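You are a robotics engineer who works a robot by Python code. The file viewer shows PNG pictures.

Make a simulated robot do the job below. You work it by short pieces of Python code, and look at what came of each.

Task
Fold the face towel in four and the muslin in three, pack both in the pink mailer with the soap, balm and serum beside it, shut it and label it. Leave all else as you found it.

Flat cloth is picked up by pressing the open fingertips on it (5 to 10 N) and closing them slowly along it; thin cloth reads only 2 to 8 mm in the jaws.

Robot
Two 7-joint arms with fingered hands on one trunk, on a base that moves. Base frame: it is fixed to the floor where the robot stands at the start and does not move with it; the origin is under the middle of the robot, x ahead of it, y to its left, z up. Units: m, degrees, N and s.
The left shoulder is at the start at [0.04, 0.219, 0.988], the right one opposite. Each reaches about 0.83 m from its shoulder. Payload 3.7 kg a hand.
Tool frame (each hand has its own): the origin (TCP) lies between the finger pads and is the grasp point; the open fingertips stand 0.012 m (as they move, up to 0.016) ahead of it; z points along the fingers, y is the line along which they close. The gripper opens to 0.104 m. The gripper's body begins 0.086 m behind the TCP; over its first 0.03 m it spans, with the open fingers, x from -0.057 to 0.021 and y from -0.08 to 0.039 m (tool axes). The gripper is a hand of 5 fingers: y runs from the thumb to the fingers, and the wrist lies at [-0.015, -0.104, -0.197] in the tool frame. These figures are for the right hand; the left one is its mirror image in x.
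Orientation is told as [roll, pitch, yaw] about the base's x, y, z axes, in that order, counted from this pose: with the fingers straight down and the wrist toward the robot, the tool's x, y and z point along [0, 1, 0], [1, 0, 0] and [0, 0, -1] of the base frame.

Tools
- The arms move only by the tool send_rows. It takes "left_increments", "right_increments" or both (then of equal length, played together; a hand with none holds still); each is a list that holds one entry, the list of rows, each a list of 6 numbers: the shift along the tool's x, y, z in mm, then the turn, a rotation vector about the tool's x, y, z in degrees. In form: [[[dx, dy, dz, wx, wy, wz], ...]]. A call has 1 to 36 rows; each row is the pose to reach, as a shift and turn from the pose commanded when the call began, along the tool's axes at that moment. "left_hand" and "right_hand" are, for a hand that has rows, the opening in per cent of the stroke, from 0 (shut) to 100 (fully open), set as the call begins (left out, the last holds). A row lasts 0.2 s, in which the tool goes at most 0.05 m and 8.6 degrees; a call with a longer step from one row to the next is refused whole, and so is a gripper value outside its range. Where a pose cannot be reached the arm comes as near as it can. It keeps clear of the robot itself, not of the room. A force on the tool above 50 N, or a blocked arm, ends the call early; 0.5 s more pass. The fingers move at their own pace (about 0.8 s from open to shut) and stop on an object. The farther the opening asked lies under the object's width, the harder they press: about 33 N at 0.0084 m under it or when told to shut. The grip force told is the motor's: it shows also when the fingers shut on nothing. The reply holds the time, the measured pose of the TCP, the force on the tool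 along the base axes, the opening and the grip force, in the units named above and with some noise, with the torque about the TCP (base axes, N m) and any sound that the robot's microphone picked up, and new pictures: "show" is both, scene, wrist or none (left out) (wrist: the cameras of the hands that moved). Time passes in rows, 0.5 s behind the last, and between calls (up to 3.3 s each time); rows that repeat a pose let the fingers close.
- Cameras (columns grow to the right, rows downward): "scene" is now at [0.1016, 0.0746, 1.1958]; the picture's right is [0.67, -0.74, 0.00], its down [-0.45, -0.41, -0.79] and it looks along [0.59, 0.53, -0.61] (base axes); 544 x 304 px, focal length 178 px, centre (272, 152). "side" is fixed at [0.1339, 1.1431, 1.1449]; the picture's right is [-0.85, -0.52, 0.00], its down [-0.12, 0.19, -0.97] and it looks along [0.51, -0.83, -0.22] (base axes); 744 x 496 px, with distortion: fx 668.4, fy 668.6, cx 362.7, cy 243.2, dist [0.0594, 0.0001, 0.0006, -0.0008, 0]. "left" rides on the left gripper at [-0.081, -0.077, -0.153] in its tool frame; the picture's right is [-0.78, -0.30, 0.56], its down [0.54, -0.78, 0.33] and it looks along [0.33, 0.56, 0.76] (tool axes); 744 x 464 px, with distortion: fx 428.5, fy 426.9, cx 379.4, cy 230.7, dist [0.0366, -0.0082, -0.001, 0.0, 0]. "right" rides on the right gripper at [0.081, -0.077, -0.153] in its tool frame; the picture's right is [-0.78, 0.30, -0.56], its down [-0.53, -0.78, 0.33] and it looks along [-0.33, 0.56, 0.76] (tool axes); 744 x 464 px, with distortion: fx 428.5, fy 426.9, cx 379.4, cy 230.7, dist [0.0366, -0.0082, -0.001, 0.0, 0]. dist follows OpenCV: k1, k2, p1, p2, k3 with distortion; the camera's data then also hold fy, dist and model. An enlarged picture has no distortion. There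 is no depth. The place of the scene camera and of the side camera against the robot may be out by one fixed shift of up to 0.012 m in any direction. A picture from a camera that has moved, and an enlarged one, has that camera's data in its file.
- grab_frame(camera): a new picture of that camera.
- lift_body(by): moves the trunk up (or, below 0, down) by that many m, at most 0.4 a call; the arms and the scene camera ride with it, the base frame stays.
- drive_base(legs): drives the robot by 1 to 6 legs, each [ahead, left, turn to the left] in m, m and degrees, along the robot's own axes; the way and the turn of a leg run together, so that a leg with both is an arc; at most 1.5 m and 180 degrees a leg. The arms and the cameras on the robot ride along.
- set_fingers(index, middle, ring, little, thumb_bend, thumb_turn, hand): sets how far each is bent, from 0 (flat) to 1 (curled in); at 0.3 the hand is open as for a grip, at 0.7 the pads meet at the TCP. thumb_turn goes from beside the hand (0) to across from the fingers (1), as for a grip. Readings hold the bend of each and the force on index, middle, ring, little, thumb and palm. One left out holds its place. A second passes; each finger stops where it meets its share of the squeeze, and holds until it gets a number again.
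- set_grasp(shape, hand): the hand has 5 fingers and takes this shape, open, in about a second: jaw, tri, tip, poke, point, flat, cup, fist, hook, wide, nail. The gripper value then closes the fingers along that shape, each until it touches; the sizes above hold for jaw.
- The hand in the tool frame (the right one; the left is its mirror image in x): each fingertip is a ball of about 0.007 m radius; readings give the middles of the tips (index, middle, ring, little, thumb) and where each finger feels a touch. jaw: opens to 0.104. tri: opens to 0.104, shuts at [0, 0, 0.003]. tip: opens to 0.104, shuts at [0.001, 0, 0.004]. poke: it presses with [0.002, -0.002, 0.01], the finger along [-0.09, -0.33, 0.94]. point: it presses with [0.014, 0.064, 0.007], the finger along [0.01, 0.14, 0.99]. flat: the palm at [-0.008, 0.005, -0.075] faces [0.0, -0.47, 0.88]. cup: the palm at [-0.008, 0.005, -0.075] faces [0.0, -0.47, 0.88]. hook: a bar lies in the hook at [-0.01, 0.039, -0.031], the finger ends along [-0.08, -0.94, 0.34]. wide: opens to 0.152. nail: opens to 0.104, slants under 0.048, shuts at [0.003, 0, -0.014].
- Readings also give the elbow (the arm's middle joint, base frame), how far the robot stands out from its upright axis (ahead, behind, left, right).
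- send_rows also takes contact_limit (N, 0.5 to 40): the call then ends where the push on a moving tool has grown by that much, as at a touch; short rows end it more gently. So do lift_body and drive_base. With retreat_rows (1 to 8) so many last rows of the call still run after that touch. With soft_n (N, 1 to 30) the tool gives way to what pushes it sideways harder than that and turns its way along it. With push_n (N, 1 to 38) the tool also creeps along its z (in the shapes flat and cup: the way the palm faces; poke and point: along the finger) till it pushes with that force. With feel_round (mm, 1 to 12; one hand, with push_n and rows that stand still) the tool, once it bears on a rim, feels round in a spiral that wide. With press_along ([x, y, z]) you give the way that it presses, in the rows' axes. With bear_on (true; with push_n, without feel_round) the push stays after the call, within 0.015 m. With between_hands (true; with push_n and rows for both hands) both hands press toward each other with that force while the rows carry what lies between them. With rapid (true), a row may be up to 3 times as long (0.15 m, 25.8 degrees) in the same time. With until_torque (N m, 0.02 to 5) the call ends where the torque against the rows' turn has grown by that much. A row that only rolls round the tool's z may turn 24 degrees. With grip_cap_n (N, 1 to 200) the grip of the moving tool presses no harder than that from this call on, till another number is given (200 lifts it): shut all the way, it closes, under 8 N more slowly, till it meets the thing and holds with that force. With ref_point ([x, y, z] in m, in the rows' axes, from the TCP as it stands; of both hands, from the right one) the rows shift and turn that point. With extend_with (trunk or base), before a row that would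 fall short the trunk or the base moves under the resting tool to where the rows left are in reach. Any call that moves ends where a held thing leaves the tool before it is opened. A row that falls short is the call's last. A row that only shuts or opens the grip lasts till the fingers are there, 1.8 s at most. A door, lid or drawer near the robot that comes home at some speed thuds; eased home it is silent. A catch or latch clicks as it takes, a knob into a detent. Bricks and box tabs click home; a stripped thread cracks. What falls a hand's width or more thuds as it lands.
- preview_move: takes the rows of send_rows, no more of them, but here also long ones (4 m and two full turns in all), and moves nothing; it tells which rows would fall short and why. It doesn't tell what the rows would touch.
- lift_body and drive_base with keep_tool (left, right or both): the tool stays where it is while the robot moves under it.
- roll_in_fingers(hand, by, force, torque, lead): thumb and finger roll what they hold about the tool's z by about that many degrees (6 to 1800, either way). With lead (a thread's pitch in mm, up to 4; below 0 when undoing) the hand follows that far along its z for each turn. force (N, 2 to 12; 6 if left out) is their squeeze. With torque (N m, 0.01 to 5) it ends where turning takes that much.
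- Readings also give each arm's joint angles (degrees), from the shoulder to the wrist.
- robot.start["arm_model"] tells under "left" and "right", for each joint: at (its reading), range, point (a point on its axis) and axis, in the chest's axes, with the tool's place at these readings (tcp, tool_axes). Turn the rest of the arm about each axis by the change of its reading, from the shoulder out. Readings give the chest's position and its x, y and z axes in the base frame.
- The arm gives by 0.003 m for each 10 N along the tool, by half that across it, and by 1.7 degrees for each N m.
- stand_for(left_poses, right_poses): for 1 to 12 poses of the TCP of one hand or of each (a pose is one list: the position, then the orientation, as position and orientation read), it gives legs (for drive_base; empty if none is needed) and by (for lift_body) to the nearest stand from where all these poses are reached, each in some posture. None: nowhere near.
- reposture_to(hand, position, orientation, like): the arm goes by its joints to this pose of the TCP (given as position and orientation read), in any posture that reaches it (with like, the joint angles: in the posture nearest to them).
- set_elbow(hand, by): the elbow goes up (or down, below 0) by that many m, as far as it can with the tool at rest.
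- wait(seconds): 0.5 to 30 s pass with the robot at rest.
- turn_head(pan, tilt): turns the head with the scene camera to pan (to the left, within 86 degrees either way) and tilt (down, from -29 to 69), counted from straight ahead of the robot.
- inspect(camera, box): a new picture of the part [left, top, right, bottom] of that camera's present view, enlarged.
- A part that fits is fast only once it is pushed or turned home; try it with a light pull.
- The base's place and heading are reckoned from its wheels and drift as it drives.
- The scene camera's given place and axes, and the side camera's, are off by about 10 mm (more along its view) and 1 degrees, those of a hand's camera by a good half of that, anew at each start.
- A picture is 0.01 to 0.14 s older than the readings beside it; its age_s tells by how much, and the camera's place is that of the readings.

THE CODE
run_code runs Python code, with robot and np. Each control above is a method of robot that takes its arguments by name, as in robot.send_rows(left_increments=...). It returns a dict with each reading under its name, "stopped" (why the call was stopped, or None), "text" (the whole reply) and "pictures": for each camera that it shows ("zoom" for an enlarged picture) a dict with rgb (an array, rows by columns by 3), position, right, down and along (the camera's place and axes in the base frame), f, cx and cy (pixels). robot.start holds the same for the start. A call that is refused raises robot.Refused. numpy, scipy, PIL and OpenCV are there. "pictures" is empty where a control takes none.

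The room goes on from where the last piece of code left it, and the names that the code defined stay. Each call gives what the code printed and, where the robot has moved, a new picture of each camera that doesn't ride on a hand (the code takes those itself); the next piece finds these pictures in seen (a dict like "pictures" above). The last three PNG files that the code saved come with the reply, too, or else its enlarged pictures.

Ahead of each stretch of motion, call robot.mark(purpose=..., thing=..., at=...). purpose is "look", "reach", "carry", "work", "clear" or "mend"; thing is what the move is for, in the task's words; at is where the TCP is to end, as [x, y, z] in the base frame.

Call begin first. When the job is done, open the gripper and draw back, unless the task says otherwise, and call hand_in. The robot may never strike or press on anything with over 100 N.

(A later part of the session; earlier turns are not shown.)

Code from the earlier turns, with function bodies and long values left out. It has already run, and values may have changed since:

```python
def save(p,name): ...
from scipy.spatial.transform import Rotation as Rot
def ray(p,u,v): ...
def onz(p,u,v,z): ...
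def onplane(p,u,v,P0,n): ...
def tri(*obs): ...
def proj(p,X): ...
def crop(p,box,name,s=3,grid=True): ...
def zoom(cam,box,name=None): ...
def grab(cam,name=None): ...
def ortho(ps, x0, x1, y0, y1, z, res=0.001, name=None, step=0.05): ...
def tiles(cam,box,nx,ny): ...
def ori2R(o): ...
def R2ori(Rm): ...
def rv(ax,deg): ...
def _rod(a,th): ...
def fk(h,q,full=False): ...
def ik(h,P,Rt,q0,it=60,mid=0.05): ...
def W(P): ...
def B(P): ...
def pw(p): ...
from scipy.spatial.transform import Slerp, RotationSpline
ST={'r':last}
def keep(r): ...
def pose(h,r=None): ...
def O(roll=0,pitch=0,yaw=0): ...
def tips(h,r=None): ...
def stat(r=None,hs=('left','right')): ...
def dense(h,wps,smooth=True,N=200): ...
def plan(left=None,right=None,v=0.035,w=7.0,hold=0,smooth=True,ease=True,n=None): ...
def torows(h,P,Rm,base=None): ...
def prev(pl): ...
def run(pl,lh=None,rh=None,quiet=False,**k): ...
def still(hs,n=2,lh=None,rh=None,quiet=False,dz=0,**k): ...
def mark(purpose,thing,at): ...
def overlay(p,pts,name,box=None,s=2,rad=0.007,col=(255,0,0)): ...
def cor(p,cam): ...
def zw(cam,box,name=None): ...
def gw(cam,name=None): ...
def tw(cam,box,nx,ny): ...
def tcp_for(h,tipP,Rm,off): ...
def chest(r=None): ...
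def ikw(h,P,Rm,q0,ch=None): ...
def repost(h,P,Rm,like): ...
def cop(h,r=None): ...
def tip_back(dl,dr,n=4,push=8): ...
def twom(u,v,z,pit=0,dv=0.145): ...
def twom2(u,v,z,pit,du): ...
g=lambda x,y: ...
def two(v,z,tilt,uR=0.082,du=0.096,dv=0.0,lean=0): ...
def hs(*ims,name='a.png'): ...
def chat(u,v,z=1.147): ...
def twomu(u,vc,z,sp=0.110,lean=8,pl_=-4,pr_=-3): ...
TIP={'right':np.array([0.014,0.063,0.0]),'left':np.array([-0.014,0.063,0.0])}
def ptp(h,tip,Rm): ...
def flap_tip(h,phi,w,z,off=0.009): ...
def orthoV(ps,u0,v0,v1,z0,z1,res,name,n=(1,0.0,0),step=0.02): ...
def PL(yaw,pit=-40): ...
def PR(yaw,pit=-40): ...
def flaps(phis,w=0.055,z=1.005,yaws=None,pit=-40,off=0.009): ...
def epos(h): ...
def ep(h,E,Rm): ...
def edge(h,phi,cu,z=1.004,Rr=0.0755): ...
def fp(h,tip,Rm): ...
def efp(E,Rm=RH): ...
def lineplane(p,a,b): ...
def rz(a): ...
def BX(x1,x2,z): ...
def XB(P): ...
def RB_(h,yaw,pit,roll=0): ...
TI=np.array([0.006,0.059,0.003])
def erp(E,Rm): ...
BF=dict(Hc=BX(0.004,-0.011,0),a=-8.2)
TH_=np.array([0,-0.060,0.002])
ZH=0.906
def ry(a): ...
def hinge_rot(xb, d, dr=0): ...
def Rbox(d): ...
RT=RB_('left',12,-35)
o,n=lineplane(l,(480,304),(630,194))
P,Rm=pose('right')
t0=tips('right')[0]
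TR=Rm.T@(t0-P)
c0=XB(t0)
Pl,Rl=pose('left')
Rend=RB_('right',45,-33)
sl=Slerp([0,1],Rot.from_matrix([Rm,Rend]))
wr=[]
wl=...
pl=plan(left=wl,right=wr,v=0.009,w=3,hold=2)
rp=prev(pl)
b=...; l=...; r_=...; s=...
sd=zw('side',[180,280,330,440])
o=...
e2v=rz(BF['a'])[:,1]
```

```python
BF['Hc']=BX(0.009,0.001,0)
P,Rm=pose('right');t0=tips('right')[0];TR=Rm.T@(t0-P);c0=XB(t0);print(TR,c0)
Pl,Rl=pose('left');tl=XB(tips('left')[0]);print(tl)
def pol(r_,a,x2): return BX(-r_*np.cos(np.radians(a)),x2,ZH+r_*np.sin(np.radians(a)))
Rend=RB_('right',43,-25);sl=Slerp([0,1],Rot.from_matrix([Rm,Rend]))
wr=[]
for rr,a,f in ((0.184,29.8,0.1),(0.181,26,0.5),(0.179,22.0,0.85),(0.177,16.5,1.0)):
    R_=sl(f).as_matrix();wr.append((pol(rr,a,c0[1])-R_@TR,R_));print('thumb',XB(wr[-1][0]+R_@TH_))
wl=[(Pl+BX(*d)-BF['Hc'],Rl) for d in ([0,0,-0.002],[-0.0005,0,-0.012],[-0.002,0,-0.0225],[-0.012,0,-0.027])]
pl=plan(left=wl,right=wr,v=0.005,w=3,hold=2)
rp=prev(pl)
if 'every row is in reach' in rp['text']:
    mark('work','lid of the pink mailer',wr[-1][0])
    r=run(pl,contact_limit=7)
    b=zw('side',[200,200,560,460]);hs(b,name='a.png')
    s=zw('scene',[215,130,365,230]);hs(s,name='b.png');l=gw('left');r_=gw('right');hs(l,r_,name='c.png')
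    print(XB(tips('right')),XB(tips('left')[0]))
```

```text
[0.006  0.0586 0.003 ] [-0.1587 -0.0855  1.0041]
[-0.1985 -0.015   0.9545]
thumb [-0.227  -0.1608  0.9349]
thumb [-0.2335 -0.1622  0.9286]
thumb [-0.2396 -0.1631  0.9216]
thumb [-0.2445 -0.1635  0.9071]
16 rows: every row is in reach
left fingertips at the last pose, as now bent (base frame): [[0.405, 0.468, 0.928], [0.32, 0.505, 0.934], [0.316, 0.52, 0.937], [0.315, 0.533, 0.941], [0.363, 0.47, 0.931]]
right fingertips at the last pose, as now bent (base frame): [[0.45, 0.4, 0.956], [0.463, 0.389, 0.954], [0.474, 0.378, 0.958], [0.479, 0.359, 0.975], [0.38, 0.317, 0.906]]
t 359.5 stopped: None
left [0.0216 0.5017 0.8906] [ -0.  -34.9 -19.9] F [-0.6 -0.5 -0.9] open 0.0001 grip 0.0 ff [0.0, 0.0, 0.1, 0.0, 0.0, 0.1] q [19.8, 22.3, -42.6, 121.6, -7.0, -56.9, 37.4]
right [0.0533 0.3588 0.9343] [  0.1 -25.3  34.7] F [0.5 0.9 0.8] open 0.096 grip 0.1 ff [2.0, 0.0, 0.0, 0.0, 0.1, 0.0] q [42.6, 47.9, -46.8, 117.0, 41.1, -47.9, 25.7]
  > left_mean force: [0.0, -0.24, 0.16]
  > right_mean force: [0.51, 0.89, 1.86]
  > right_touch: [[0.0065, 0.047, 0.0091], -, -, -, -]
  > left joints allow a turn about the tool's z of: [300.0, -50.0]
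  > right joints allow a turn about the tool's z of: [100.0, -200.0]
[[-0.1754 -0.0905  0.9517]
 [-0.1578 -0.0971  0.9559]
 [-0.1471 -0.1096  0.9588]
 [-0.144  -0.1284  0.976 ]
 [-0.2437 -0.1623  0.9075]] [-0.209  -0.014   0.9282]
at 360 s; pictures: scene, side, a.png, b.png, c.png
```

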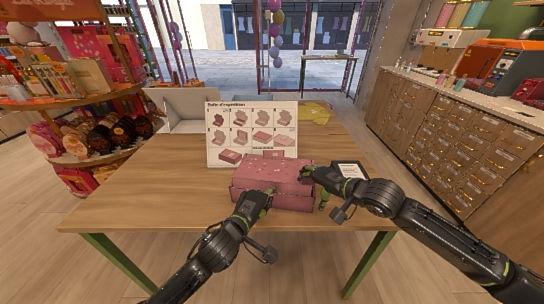

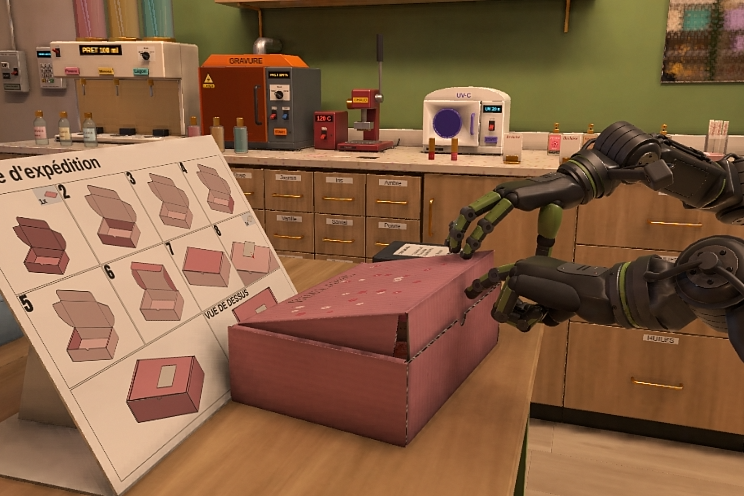

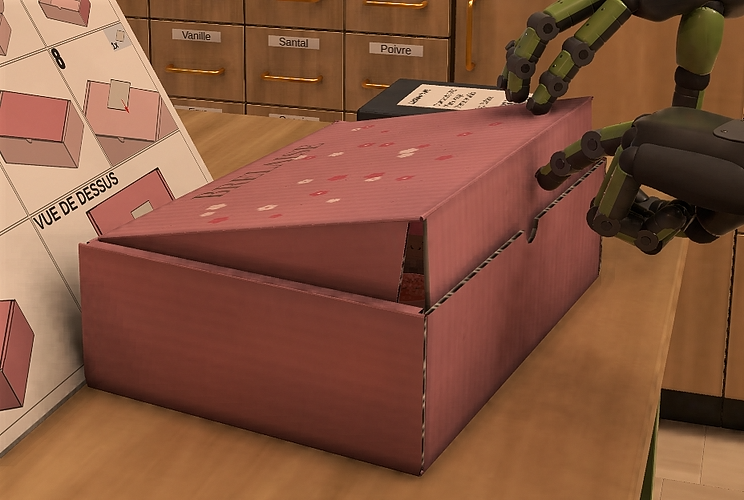

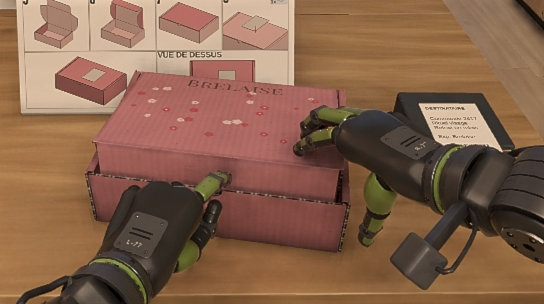

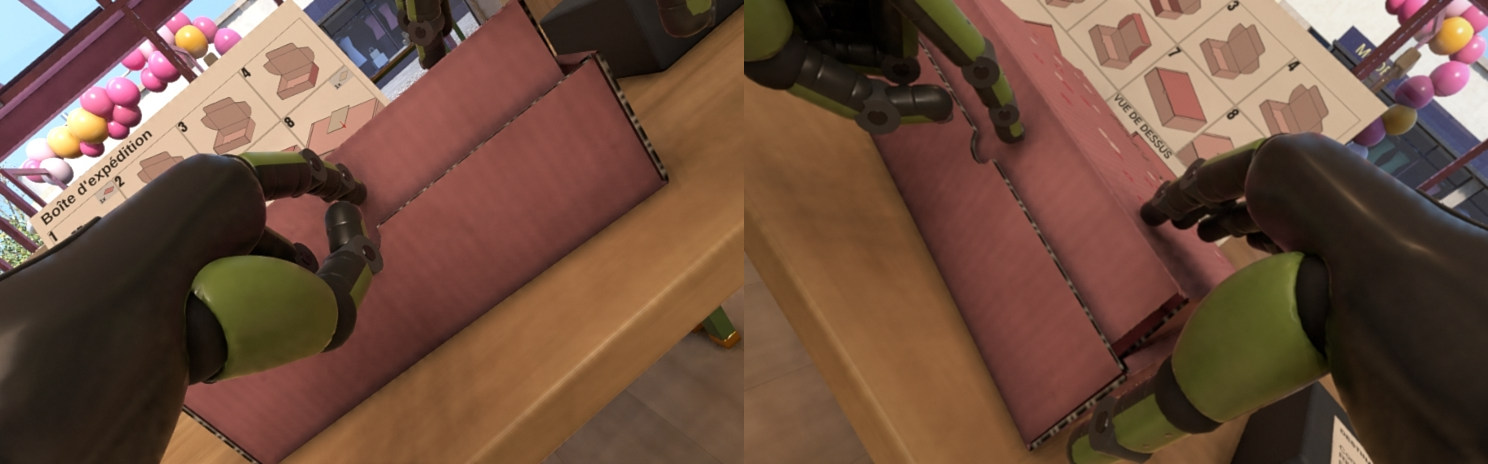

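```python
Pl,Rl=pose('left')
wl=[(Pl+BX(-0.025,0.01,0.012)-BF['Hc'],Rl),ptp('left',BX(-0.255,0.10,0.985),RB_('left',12,-35))]
pl=plan(left=wl,v=0.03)
rp=prev(pl)
if 'every row is in reach' in rp['text']:
    mark('clear','front flap of the pink mailer',wl[-1][0])
    r=run(pl,quiet=True)
P,Rm=pose('right')
R_=RB_('right',40,-22)
tn=P+Rm@TI;print(XB(tn))
wr=[(BX(-0.172,-0.083,0.925)-R_@TI,R_),(BX(-0.172,-0.083,0.902)-R_@TI,R_)]
pl=plan(right=wr,v=0.005,w=2)
mark('work','lid of the pink mailer',wr[-1][0])
r=run(pl,contact_limit=9)
b=zw('side',[200,200,560,460]);hs(b,name='a.png')
s=zw('scene',[215,130,365,230]);hs(s,name='b.png');l=gw('left');r_=gw('right');hs(l,r_,name='c.png')
print(XB(tips('right')),XB(tips('left')[0]))
```

```text
8 rows: every row is in reach
left fingertips at the last pose, as now bent (base frame): [[0.352, 0.58, 0.987], [0.267, 0.616, 0.993], [0.264, 0.632, 0.995], [0.263, 0.644, 0.999], [0.311, 0.581, 0.99]]
[-0.1698 -0.0846  0.9565]
t 367.4 stopped: stopped in row 14 (right hand): the force on the tool changed by as much as was asked; the commanded pose now lies on the row's line, as far along as the tool got
right [0.0481 0.3629 0.8919] [ -0.1 -22.9  32.1] F [-0.5 -0.6  3.8] open 0.0959 grip 0.0 ff [3.9, 0.0, 0.1, 0.0, 0.0, 0.0] q [38.0, 45.1, -48.0, 115.5, 33.2, -48.5, 28.9]
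  > right_touch: [[0.0057, 0.049, 0.0093], -, -, -, -]
  > right joints allow a turn about the tool's z of: [100.0, -200.0]
  > stopped in row 14 (right hand): the force on the tool changed by as much as was asked; the commanded pose now lies on the row's line, as far along as the tool got
[[-0.1776 -0.0863  0.9074]
 [-0.1616 -0.0954  0.9112]
 [-0.1514 -0.1083  0.9142]
 [-0.1486 -0.1267  0.9319]
 [-0.2529 -0.1591  0.867 ]] [-0.2548  0.0999  0.9865]
at 368 s; pictures: scene, side, a.png, b.png, c.png
```

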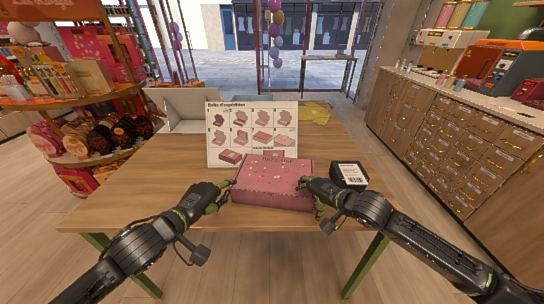

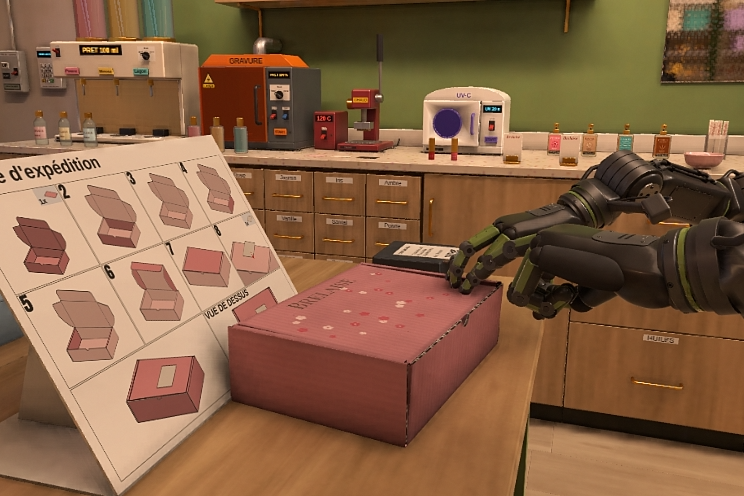

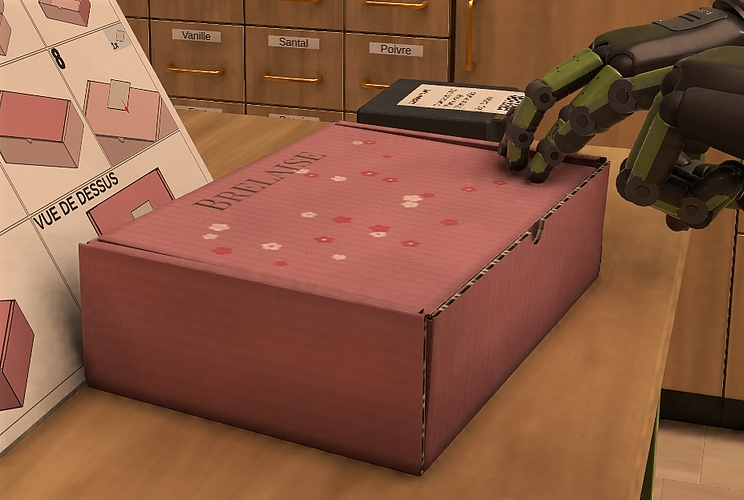

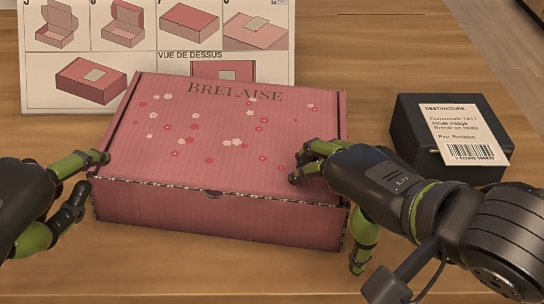

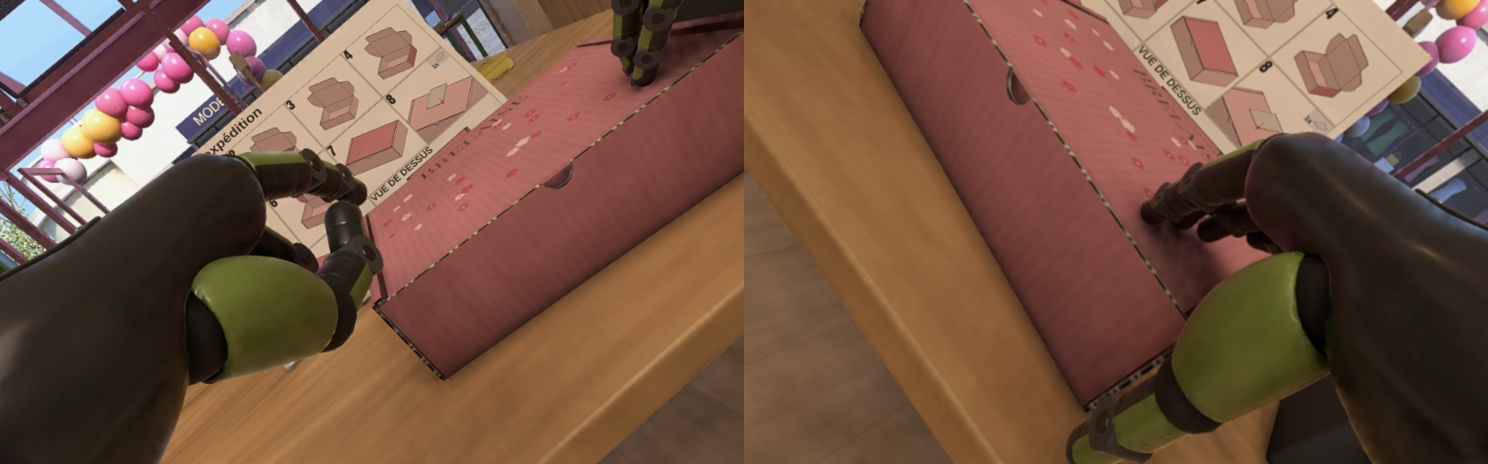

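```python
s=zw('scene',[318,150,382,195]);d=zw('side',[360,225,490,290])
hs(s,name='a.png');hs(d,name='b.png')
v_=zw('side',[190,260,300,360]);hs(v_,name='c.png')
print(s['position'],d['position'])
```

```text
[-0.343   0.4693  1.3629] [-0.0607  1.1867  1.1449]
at 370 s; pictures: a.png, b.png, c.png
```

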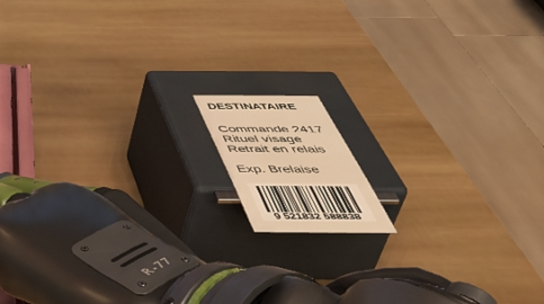

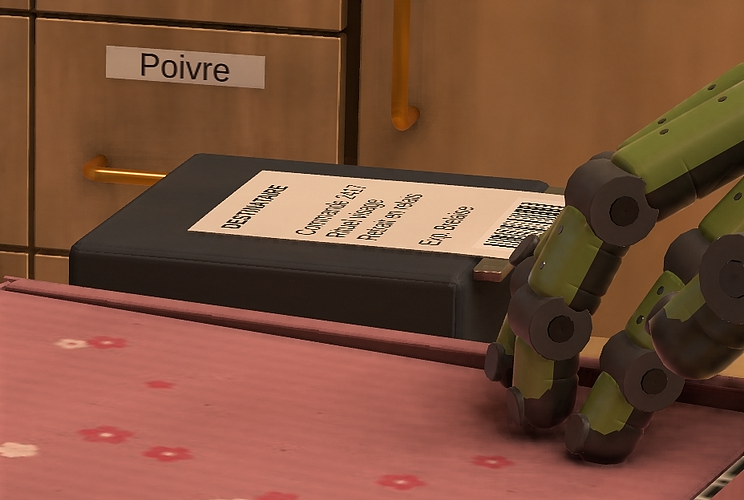

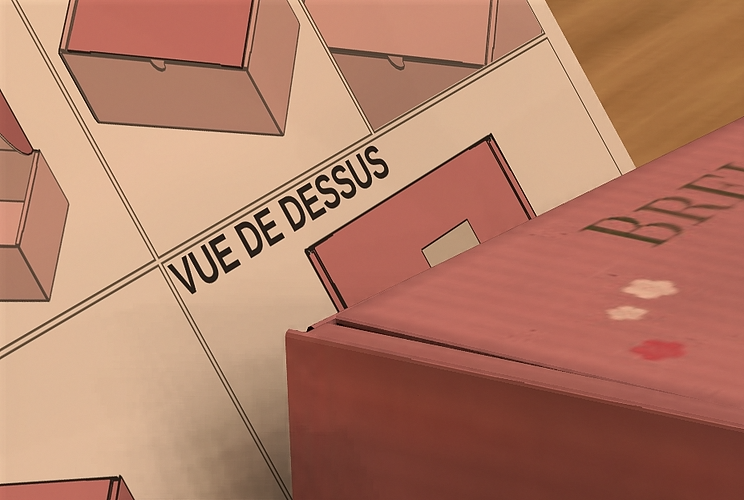

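```python
T=tips('right');print(proj(d,T[:2]))
du=np.array([601,432])-proj(d,T[0])[0];print('side px off',du)
def dd(x,y): return (d,x-du[0],y-du[1])
for nm,o in dict(BL=((s,192,95),dd(188,231)),BR=((s,309,95),dd(263,171)),barL=((s,217,198),dd(487,270)),topBL=((s,148,73),dd(72,250)),topBR=((s,333,73),dd(195,155))).items():
    X,e=tri(*o);print(nm,X,e)
for z in (0.895,0.90,0.905):
    print(z,[np.round(onz(s,x,y,z)[:2],4) for x,y in ((192,95),(309,95),(253,232),(397,233),(217,203),(399,203),(197,192))])
s2=zw('scene',[215,130,365,230]);print(proj(s2,np.array([T[0],tips('left')[0],T[4]])));hs(s2,name='a.png')
```

```text
[[592.4943 418.0824]
 [537.4804 381.3588]]
side px off [ 8.5057 13.9176]
BL [0.2375 0.208  0.8975] [0.0002 0.0002]
BR [0.2362 0.1378 0.8995] [0.0001 0.0001]
barL [0.1509 0.2182 0.8953] [0.0009 0.0009]
topBL [0.2643 0.2274 0.8941] [0.0003 0.0003]
topBR [0.2643 0.1118 0.896 ] [0.0008 0.0008]
0.895 [array([0.2409, 0.2065]), array([0.242 , 0.1346]), array([0.124, 0.207]), array([0.1245, 0.1302]), array([0.1459, 0.2197]), array([0.1475, 0.1195]), array([0.1545, 0.2282])]
0.9 [array([0.2346, 0.2093]), array([0.2357, 0.1382]), array([0.119 , 0.2098]), array([0.1195, 0.1339]), array([0.1407, 0.2223]), array([0.1423, 0.1232]), array([0.1492, 0.2308])]
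0.905 [array([0.2284, 0.2121]), array([0.2295, 0.1417]), array([0.114 , 0.2127]), array([0.1145, 0.1375]), array([0.1355, 0.225 ]), array([0.1371, 0.1269]), array([0.1439, 0.2333])]
[[292.1112 179.1911]
 [102.7409 158.1399]
 [355.7803 267.725 ]]
at 372 s; pictures: a.png
```

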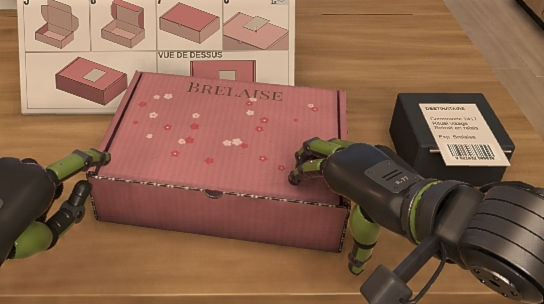

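```python
P,Rm=pose('right')
RLB=O(0,-68,0)
wr=[(P+np.array([-0.002,-0.002,0.03]),Rm),([0.035,0.27,0.945],O(0,-45,16)),([0.055,0.185,0.925],O(0,-65,2)),([0.085,0.173,0.905],RLB)]
pl=plan(right=wr,v=0.03,w=6)
rp=prev(pl)
if 'every row is in reach' in rp['text']:
    k=3
    p1={'right':(pl['right'][0],pl['right'][1])}
    mark('reach','label',wr[-1][0])
    r=run(pl,rh=100)
    b=zw('side',[200,200,560,460]);hs(b,name='a.png')
    s=zw('scene',[225,135,395,235]);hs(s,name='b.png');r_=gw('right','c.png')
```

```text
14 rows: every row is in reach
right fingertips at the last pose, as now bent (base frame): [[0.509, 0.191, 0.947], [0.515, 0.175, 0.956], [0.516, 0.159, 0.958], [0.501, 0.14, 0.964], [0.466, 0.175, 0.847]]
t 378.0 stopped: None
right [0.0853 0.1718 0.9036] [ -1.  -66.8   1. ] F [-0.5 -0.1 -0.4] open 0.0977 grip 0.2 ff [0.0, 0.1, 0.0, 0.1, 0.1, 0.0] q [-3.3, 13.5, 6.5, 104.6, -41.2, 2.5, 55.3]
  > right joints allow a turn about the tool's z of: [30.0, -280.0]
at 378 s; pictures: scene, side, a.png, b.png, c.png
```

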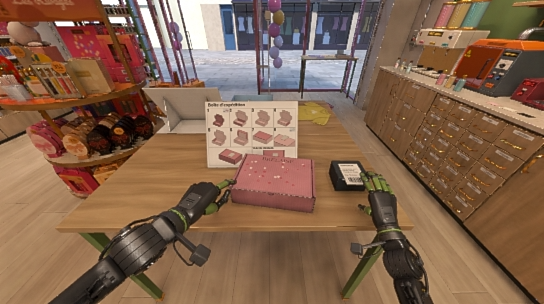

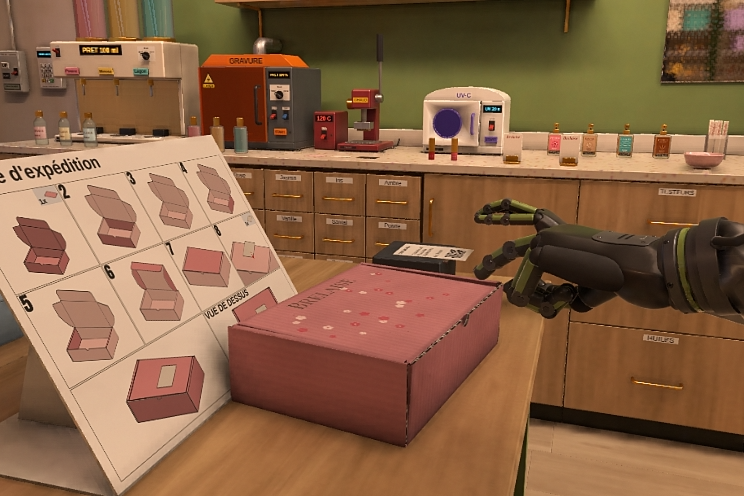

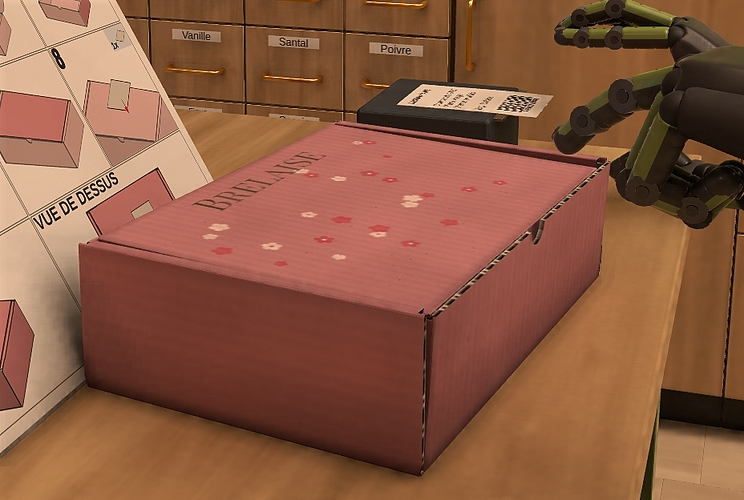

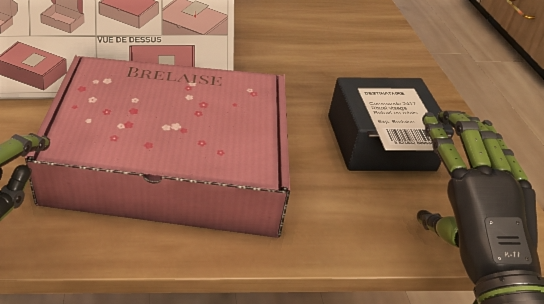

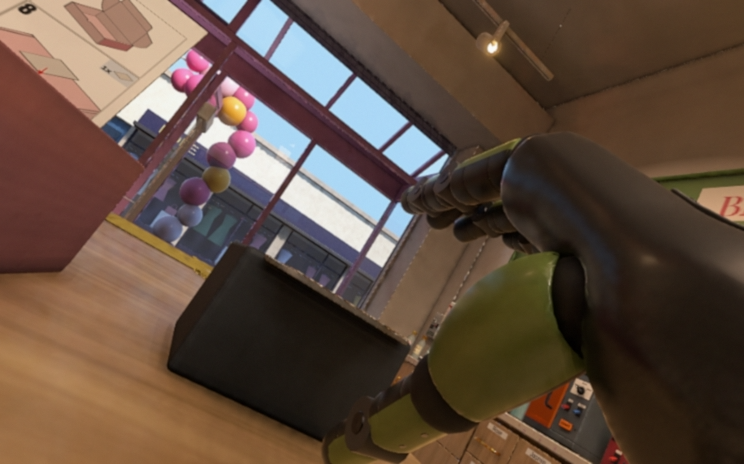

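```python
h=zw('right',[220,220,430,370]);hs(h,name='a.png')
d=zw('side',[400,190,530,280]);hs(d,name='b.png')
s=zw('scene',[322,150,402,205]);hs(s,name='c.png')
T=tips('right');print(T);print(proj(d,T[:2]),proj(s,T[[0,4]]))
```

```text
[[0.1114 0.1781 0.9544]
 [0.1123 0.1612 0.9564]
 [0.1099 0.1448 0.9582]
 [0.0908 0.1297 0.9646]
 [0.063  0.1709 0.8475]]
[[434.59   154.4729]
 [442.5362 136.5274]] [[267.6714 135.7695]
 [261.0758 313.7243]]
at 381 s; pictures: a.png, b.png, c.png
```

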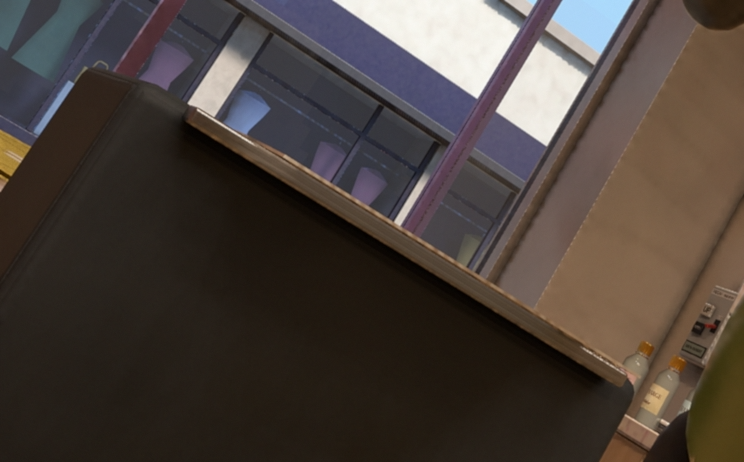

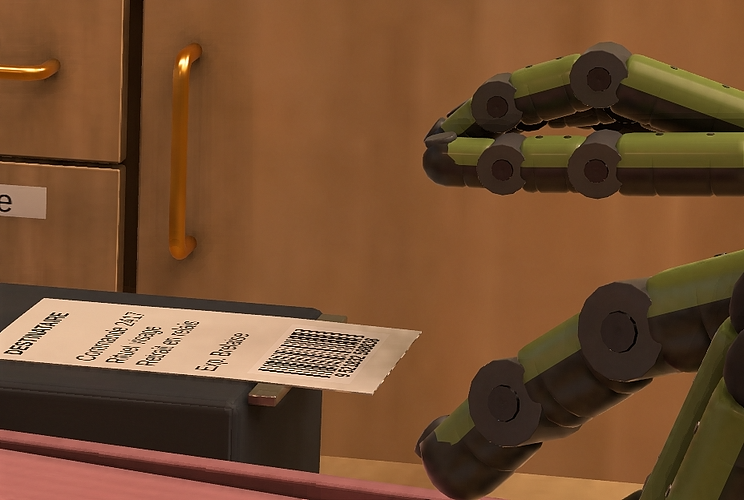

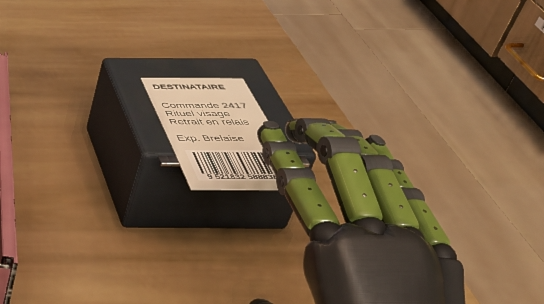

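```python
print(h['position'])
du=np.array([446,163])-proj(d,T[0])[0];ds=np.array([271,134])-proj(s,T[0])[0]
def ss(x,y): return (s,x-ds[0],y-ds[1])
print('FL',tri(dd(372,393),ss(191,190)))
print('BR',tri(dd(44,298),ss(243,78)))
print('bar L front',tri(dd(276,401),ss(162,164),(h,188,112)))
X=tri(dd(372,393),ss(191,190))[0]
print('FR',onz(*dd(422,331),X[2]),'BL',onz(*ss(141,78),X[2]))
for x,y in ((260,142),(585,348)): print(onplane(h,x,y,[0.12,0,0],[1,0,0]),onplane(h,x,y,[0.14,0,0],[1,0,0]))
```

```text
[-0.0856  0.2536  0.893 ]
FL (array([0.1235, 0.2086, 0.8946]), array([0.0007, 0.0007]))
BR (array([0.2383, 0.1335, 0.8966]), array([0.0005, 0.0005]))
bar L front (array([0.1475, 0.2201, 0.8946]), array([0.001 , 0.0007, 0.0015]))
FR [0.125  0.1286 0.8946] BL [0.2388 0.2088 0.8946]
[0.12   0.2118 0.8973] [0.14   0.2077 0.8978]
[0.12   0.145  0.8959] [0.14   0.1345 0.8962]
at 381 s; pictures: none, as the robot has not moved
```

```python
RLB=O(0,-70,0);PN=np.array([-0.001,0,0.0035])
G=np.array([0.138,0.170,0.8965])
wr=[(G+np.array([-0.025,0,0.0])-RLB@PN,RLB),(G-RLB@PN,RLB)]
pl=plan(right=wr,v=0.014,hold=1)
rp=prev(pl)
if 'every row is in reach' in rp['text']:
    mark('reach','label',wr[-1][0])
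    r=run(pl,rh=40)
    P,Rm=pose('right');err=G-(P+Rm@PN);print('err',err,tips('right')[[0,1,4]])
    h=zw('right',[240,200,520,420]);hs(h,name='a.png')
    if np.linalg.norm(err)<0.004 and r['stopped'] is None:
        pl=plan(right=[(G-RLB@PN,RLB)],n=2,hold=3)
        r=run(pl,rh=0,grip_cap_n=8)
        print(tips('right')[[0,1,2,4]])
        h=zw('right',[240,200,520,420]);hs(h,name='c.png')
    d=zw('side',[370,200,530,300]);hs(d,name='b.png')
```

```text
7 rows: every row is in reach
right fingertips at the last pose, as now bent (base frame): [[0.556, 0.2, 0.95], [0.561, 0.183, 0.951], [0.562, 0.167, 0.953], [0.545, 0.147, 0.958], [0.517, 0.186, 0.84]]
t 384.8 stopped: None
right [0.134  0.1706 0.8977] [  0.1 -70.1  -0.3] F [-0.1  0.1 -0.5] open 0.0421 grip 0.2 ff [0.0, 0.0, 0.0, 0.0, 0.1, 0.1] q [6.4, 7.2, 10.4, 91.6, -42.1, 12.0, 50.3]
  > right joints allow a turn about the tool's z of: [20.0, -280.0]
err [ 0.0007  0.0004 -0.    ] [[0.1472 0.1761 0.9226]
 [0.1478 0.1597 0.9232]
 [0.1273 0.1706 0.8696]]
t 386.3 stopped: None
right [0.1358 0.1722 0.8973] [  0.2 -70.1  -0.4] F [-0.5  0.1  0.1] open 0.0039 grip 0.1 ff [0.0, 0.0, 0.1, 0.0, 0.1, 0.1] q [6.7, 7.1, 10.4, 91.3, -42.1, 12.1, 50.2]
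  > left_mean force: [0.02, -0.33, 0.03]
  > right_mean force: [-0.24, -0.02, 0.13]
  > right joints allow a turn about the tool's z of: [20.0, -280.0]
[[0.1416 0.1778 0.9033]
 [0.1417 0.161  0.9017]
 [0.1391 0.145  0.9035]
 [0.1345 0.1724 0.8847]]
at 386 s; pictures: scene, side, a.png, c.png, b.png
```

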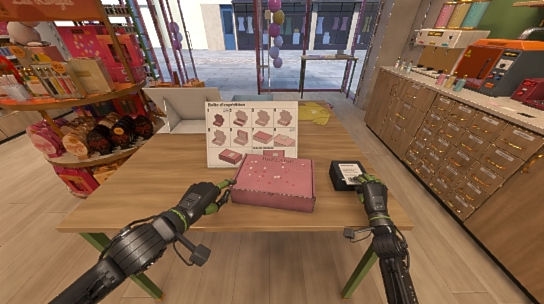

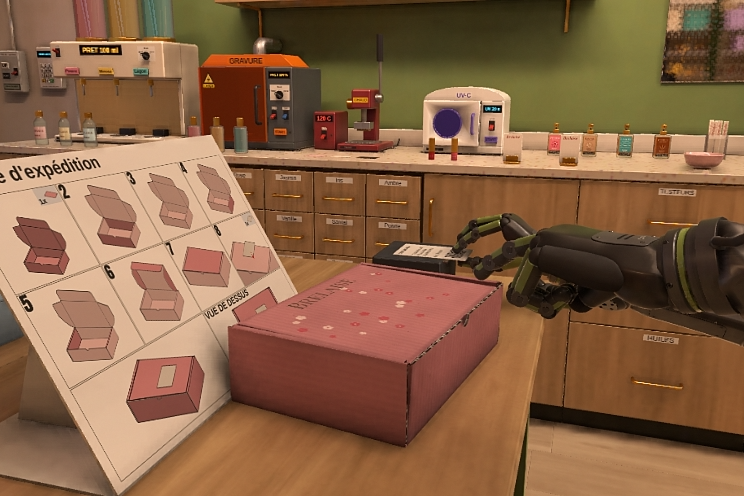

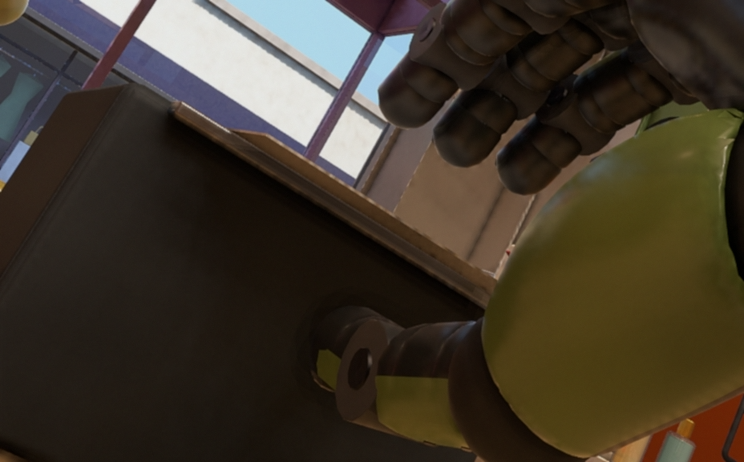

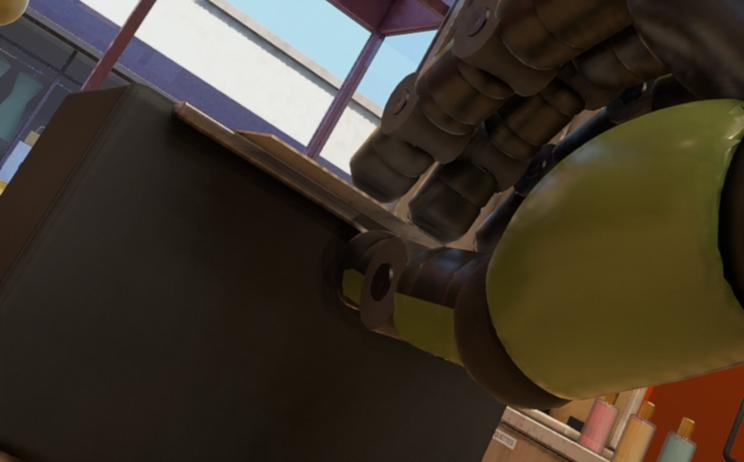

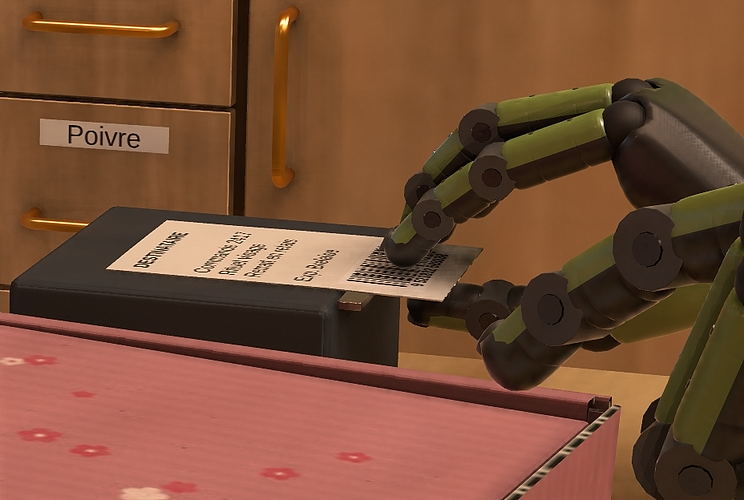

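```python
r=keep(robot.wait(seconds=0.6));stat(r,('right',));print(tips('right')[[0,1,2,4]])
h=zw('right',[240,200,520,420]);hs(h,name='a.png');d=zw('side',[370,200,530,300]);hs(d,name='b.png')
```

```text
t 386.9 stopped: None
right [0.1341 0.1714 0.8986] [ -0.1 -70.1  -0. ] F [-0.  -0.2  1.8] open 0.0001 grip 8.2 ff [2.7, 1.3, 3.9, 0.1, 4.5, 0.1] q [6.7, 7.2, 10.4, 91.4, -42.1, 12.1, 50.1]
  > left_mean force: [-0.15, 0.14, -0.29]
  > right_mean force: [-0.53, -0.09, 1.14]
  > right_touch: [[0.0064, -0.0013, 0.0063], [-0.011, -0.0012, 0.0054], [-0.0277, -0.0026, 0.0036], -, [0.0001, -0.0046, -0.0022]]
[[0.1399 0.1767 0.9009]
 [0.1388 0.1597 0.9029]
 [0.1367 0.1434 0.9006]
 [0.1348 0.1714 0.8886]]
at 387 s; pictures: scene, side, a.png, b.png
```

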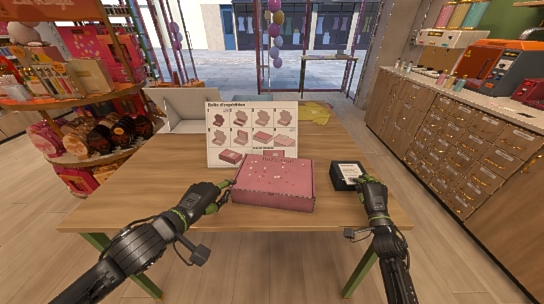

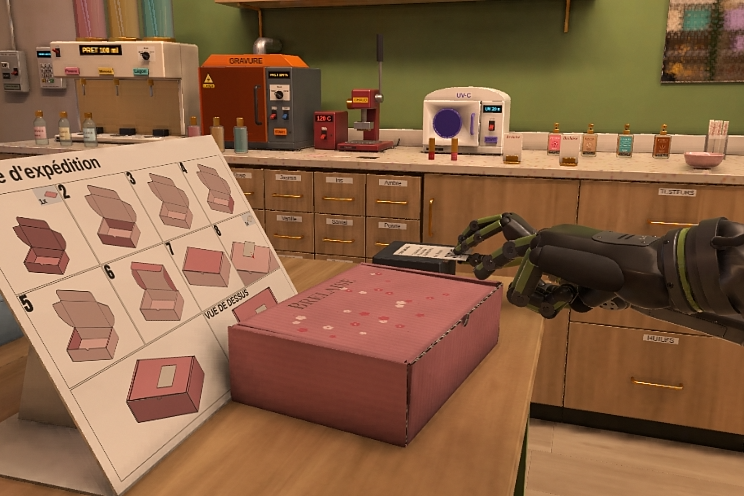

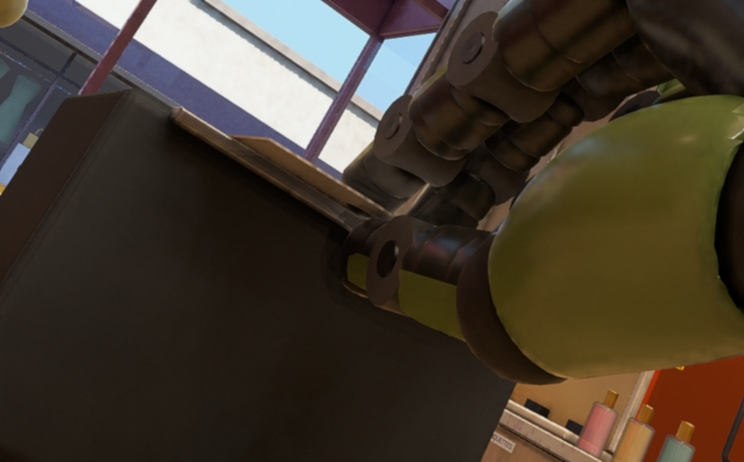

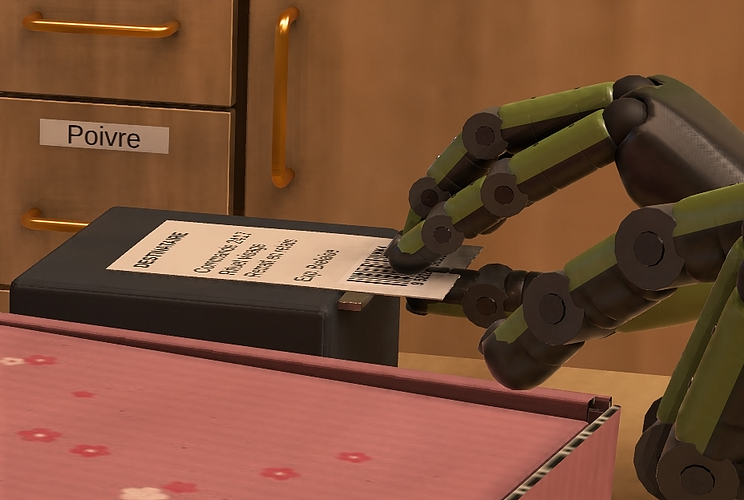

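```python
print(ST['r']['right_bend'])
mark('reach','label',pose('right')[0])
r=keep(robot.set_fingers(hand='right',ring=0.45,little=0.45));stat(r,('right',));print(r['right_bend']);print(tips('right')[[0,1,2,4]])
h=zw('right',[240,200,520,420]);hs(h,name='a.png')
```

```text
[0.7, 0.71, 0.71, 0.72, 0.7, 1.0]
t 387.8 stopped: None
right [0.1357 0.1718 0.8982] [  0.3 -70.   -0.3] F [ 1.6 -0.2  2.7] open 0.0001 grip 8.3 ff [5.3, 3.9, 0.0, 0.0, 6.6, 0.0] q [6.8, 7.1, 10.5, 91.2, -42.1, 12.2, 50.1]
  > left_mean force: [0.02, 0.21, -0.12]
  > right_mean force: [1.05, 0.11, 2.27]
  > right_touch: [[0.0061, -0.0003, 0.006], [-0.0114, -0.0001, 0.0064], -, -, [-0.0001, -0.0037, -0.001]]
[0.69, 0.7, 0.65, 0.66, 0.69, 1.0]
[[0.1414 0.1773 0.9013]
 [0.1405 0.1601 0.9025]
 [0.1425 0.144  0.9085]
 [0.1355 0.1726 0.8905]]
at 388 s; pictures: scene, side, a.png
```

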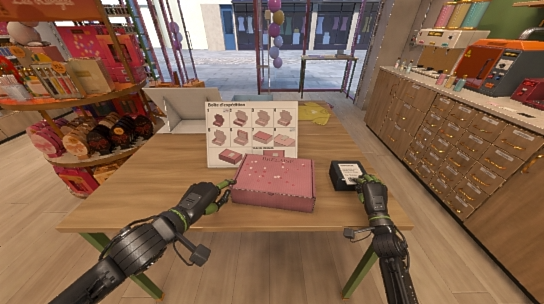

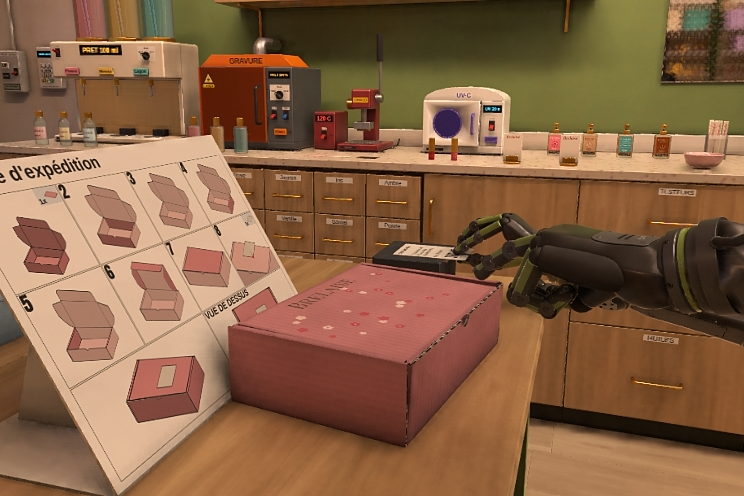

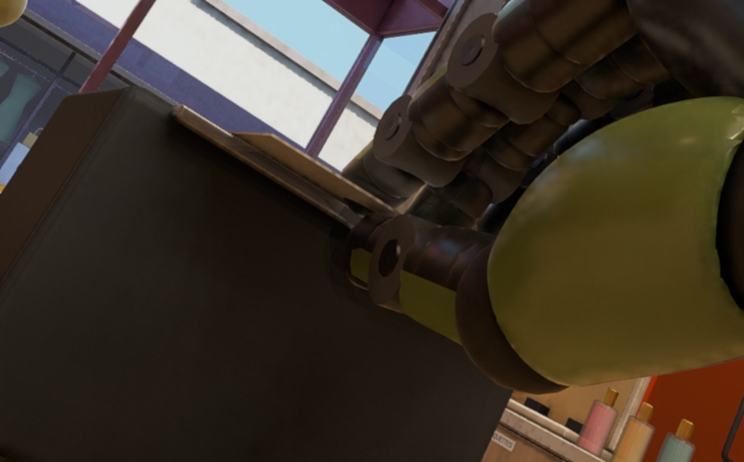

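```python
P,Rm=pose('right')
wr=[(P+np.array([-0.004,0,0.010]),Rm),(P+np.array([-0.014,0,0.05]),Rm)]
pl=plan(right=wr,v=0.005)
mark('carry','label',wr[-1][0])
r=run(pl,contact_limit=10)
print(r['right_bend']);print(tips('right')[[0,1,2,4]])
h=gw('right','a.png');d=zw('side',[360,170,540,300]);hs(d,name='b.png');s=zw('scene',[312,140,412,210]);hs(s,name='c.png')
```

```text
t 391.0 stopped: None
right [0.1211 0.1717 0.9453] [  0.4 -69.9  -0.4] F [-0.6 -0.1  0.2] open 0.0001 grip 5.8 ff [3.8, 2.3, 0.1, 0.0, 6.6, 0.1] q [4.4, 15.7, 4.1, 102.1, -39.1, -0.3, 55.2]
  > right_touch: [[0.006, 0.0, 0.0041], [-0.0111, -0.0003, 0.0022], -, -, [0.0, -0.0005, 0.0028]]
  > right joints allow a turn about the tool's z of: [30.0, -280.0]
[0.69, 0.7, 0.58, 0.56, 0.73, 1.0]
[[0.1269 0.1772 0.9484]
 [0.1259 0.16   0.9496]
 [0.1317 0.1435 0.9627]
 [0.1213 0.1714 0.9394]]
at 391 s; pictures: scene, side, a.png, b.png, c.png
```

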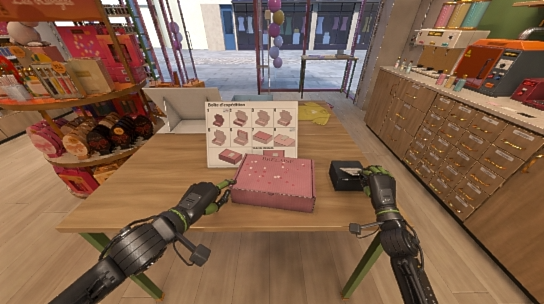

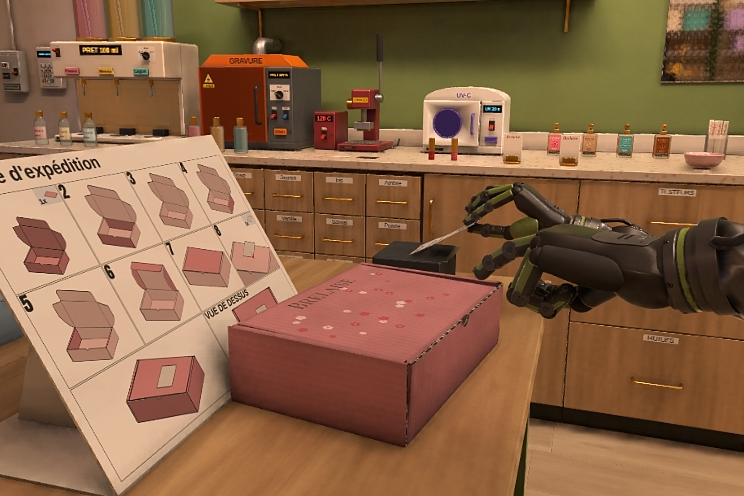

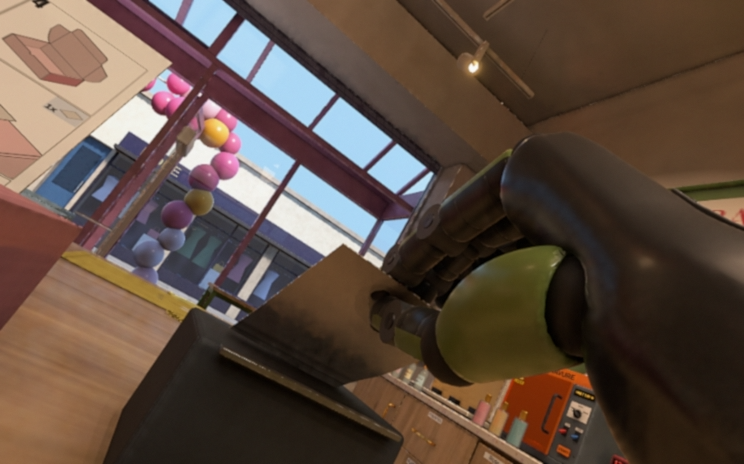

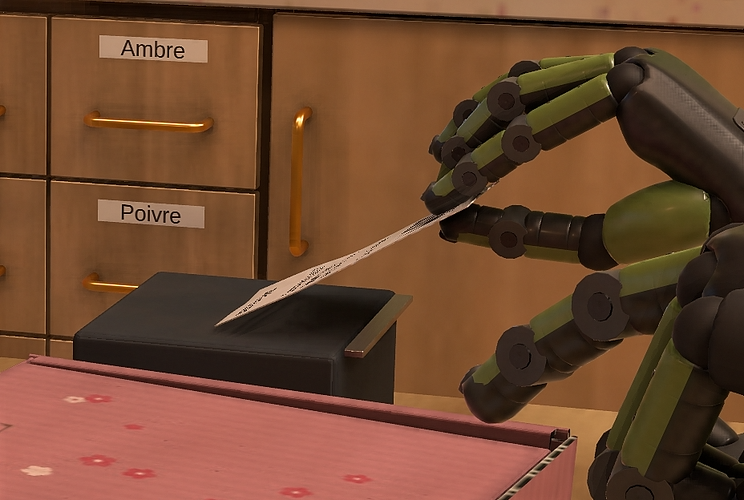

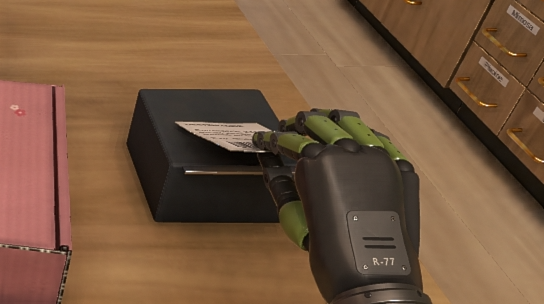

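```python
P,Rm=pose('right')
T=tips('right');du=np.array([437,197])-proj(d,T[0])[0];print(du)
for nm,o in dict(nearL=((h,343,245),dd(492,183)),farL=((h,230,326),dd(215,327),(s,175,122))).items():
    X,e=tri(*o);print(nm,X,e,'tool',(X-P)@Rm)
ps=tw('scene',[220,140,330,220],2,2)
ortho(ps,0.02,0.33,0.28,0.66,0.904,0.0005,'a.png',0.02)
PK=np.array([-0.002,-0.002,0.01])
ql=ST['r']['left_joint angles']
for yaw in (45,60,75):
    for pit in (-20,-30):
        R_=RB_('left',yaw,pit);q,e,a,pts=ikw('left',BX(-0.06,0.01,0.906)-R_@PK,R_,ql)
        cam=BX(-0.06,0.01,0.906)-R_@PK+R_@np.array([-0.081,-0.077,-0.153])
        print(yaw,pit,np.round(q),round(e,4),round(a,1),'elbow',np.round(pts[3],2),'cam',XB(cam))
g=zw('side',[100,335,230,435]);hs(g,name='b.png')
```

```text
[2.2975 1.5805]
nearL [0.1011 0.2087 0.957 ] [0.0044 0.0044] tool [ 0.0371  0.0041 -0.0228]
farL [0.2095 0.211  0.8978] [0.001  0.0021 0.0017] tool [ 0.0393 -0.0143  0.0993]
45 -20 [ 69.  11. -55.  46.  86. -46. -38.] 0.0 0.0 elbow [-0.14  0.73  1.05] cam [-0.2051  0.0434  1.0335]
45 -30 [ 64.  15. -56.  52.  96. -37. -47.] 0.0 0.0 elbow [-0.15  0.76  1.03] cam [-0.2194  0.0577  1.0097]
60 -20 [ 80.  -4. -46.   5. 101. -63. -79.] 0.0028 0.3 elbow [-0.12  0.65  1.11] cam [-0.1915  0.0798  1.0335]
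60 -30 [ 73.   2. -44.  17. 109. -60. -82.] 0.0 0.0 elbow [-0.13  0.69  1.07] cam [-0.2016  0.0973  1.0097]
75 -20 [ 81.  -4. -54.   3. 111. -75. -89.] 0.0455 0.5 elbow [-0.12  0.65  1.11] cam [-0.169   0.1115  1.0335]
75 -30 [ 73.   4. -51.  20. 117. -72. -87.] 0.048 0.9 elbow [-0.13  0.7   1.07] cam [-0.1742  0.131   1.0097]
at 391 s; pictures: a.png, b.png
```

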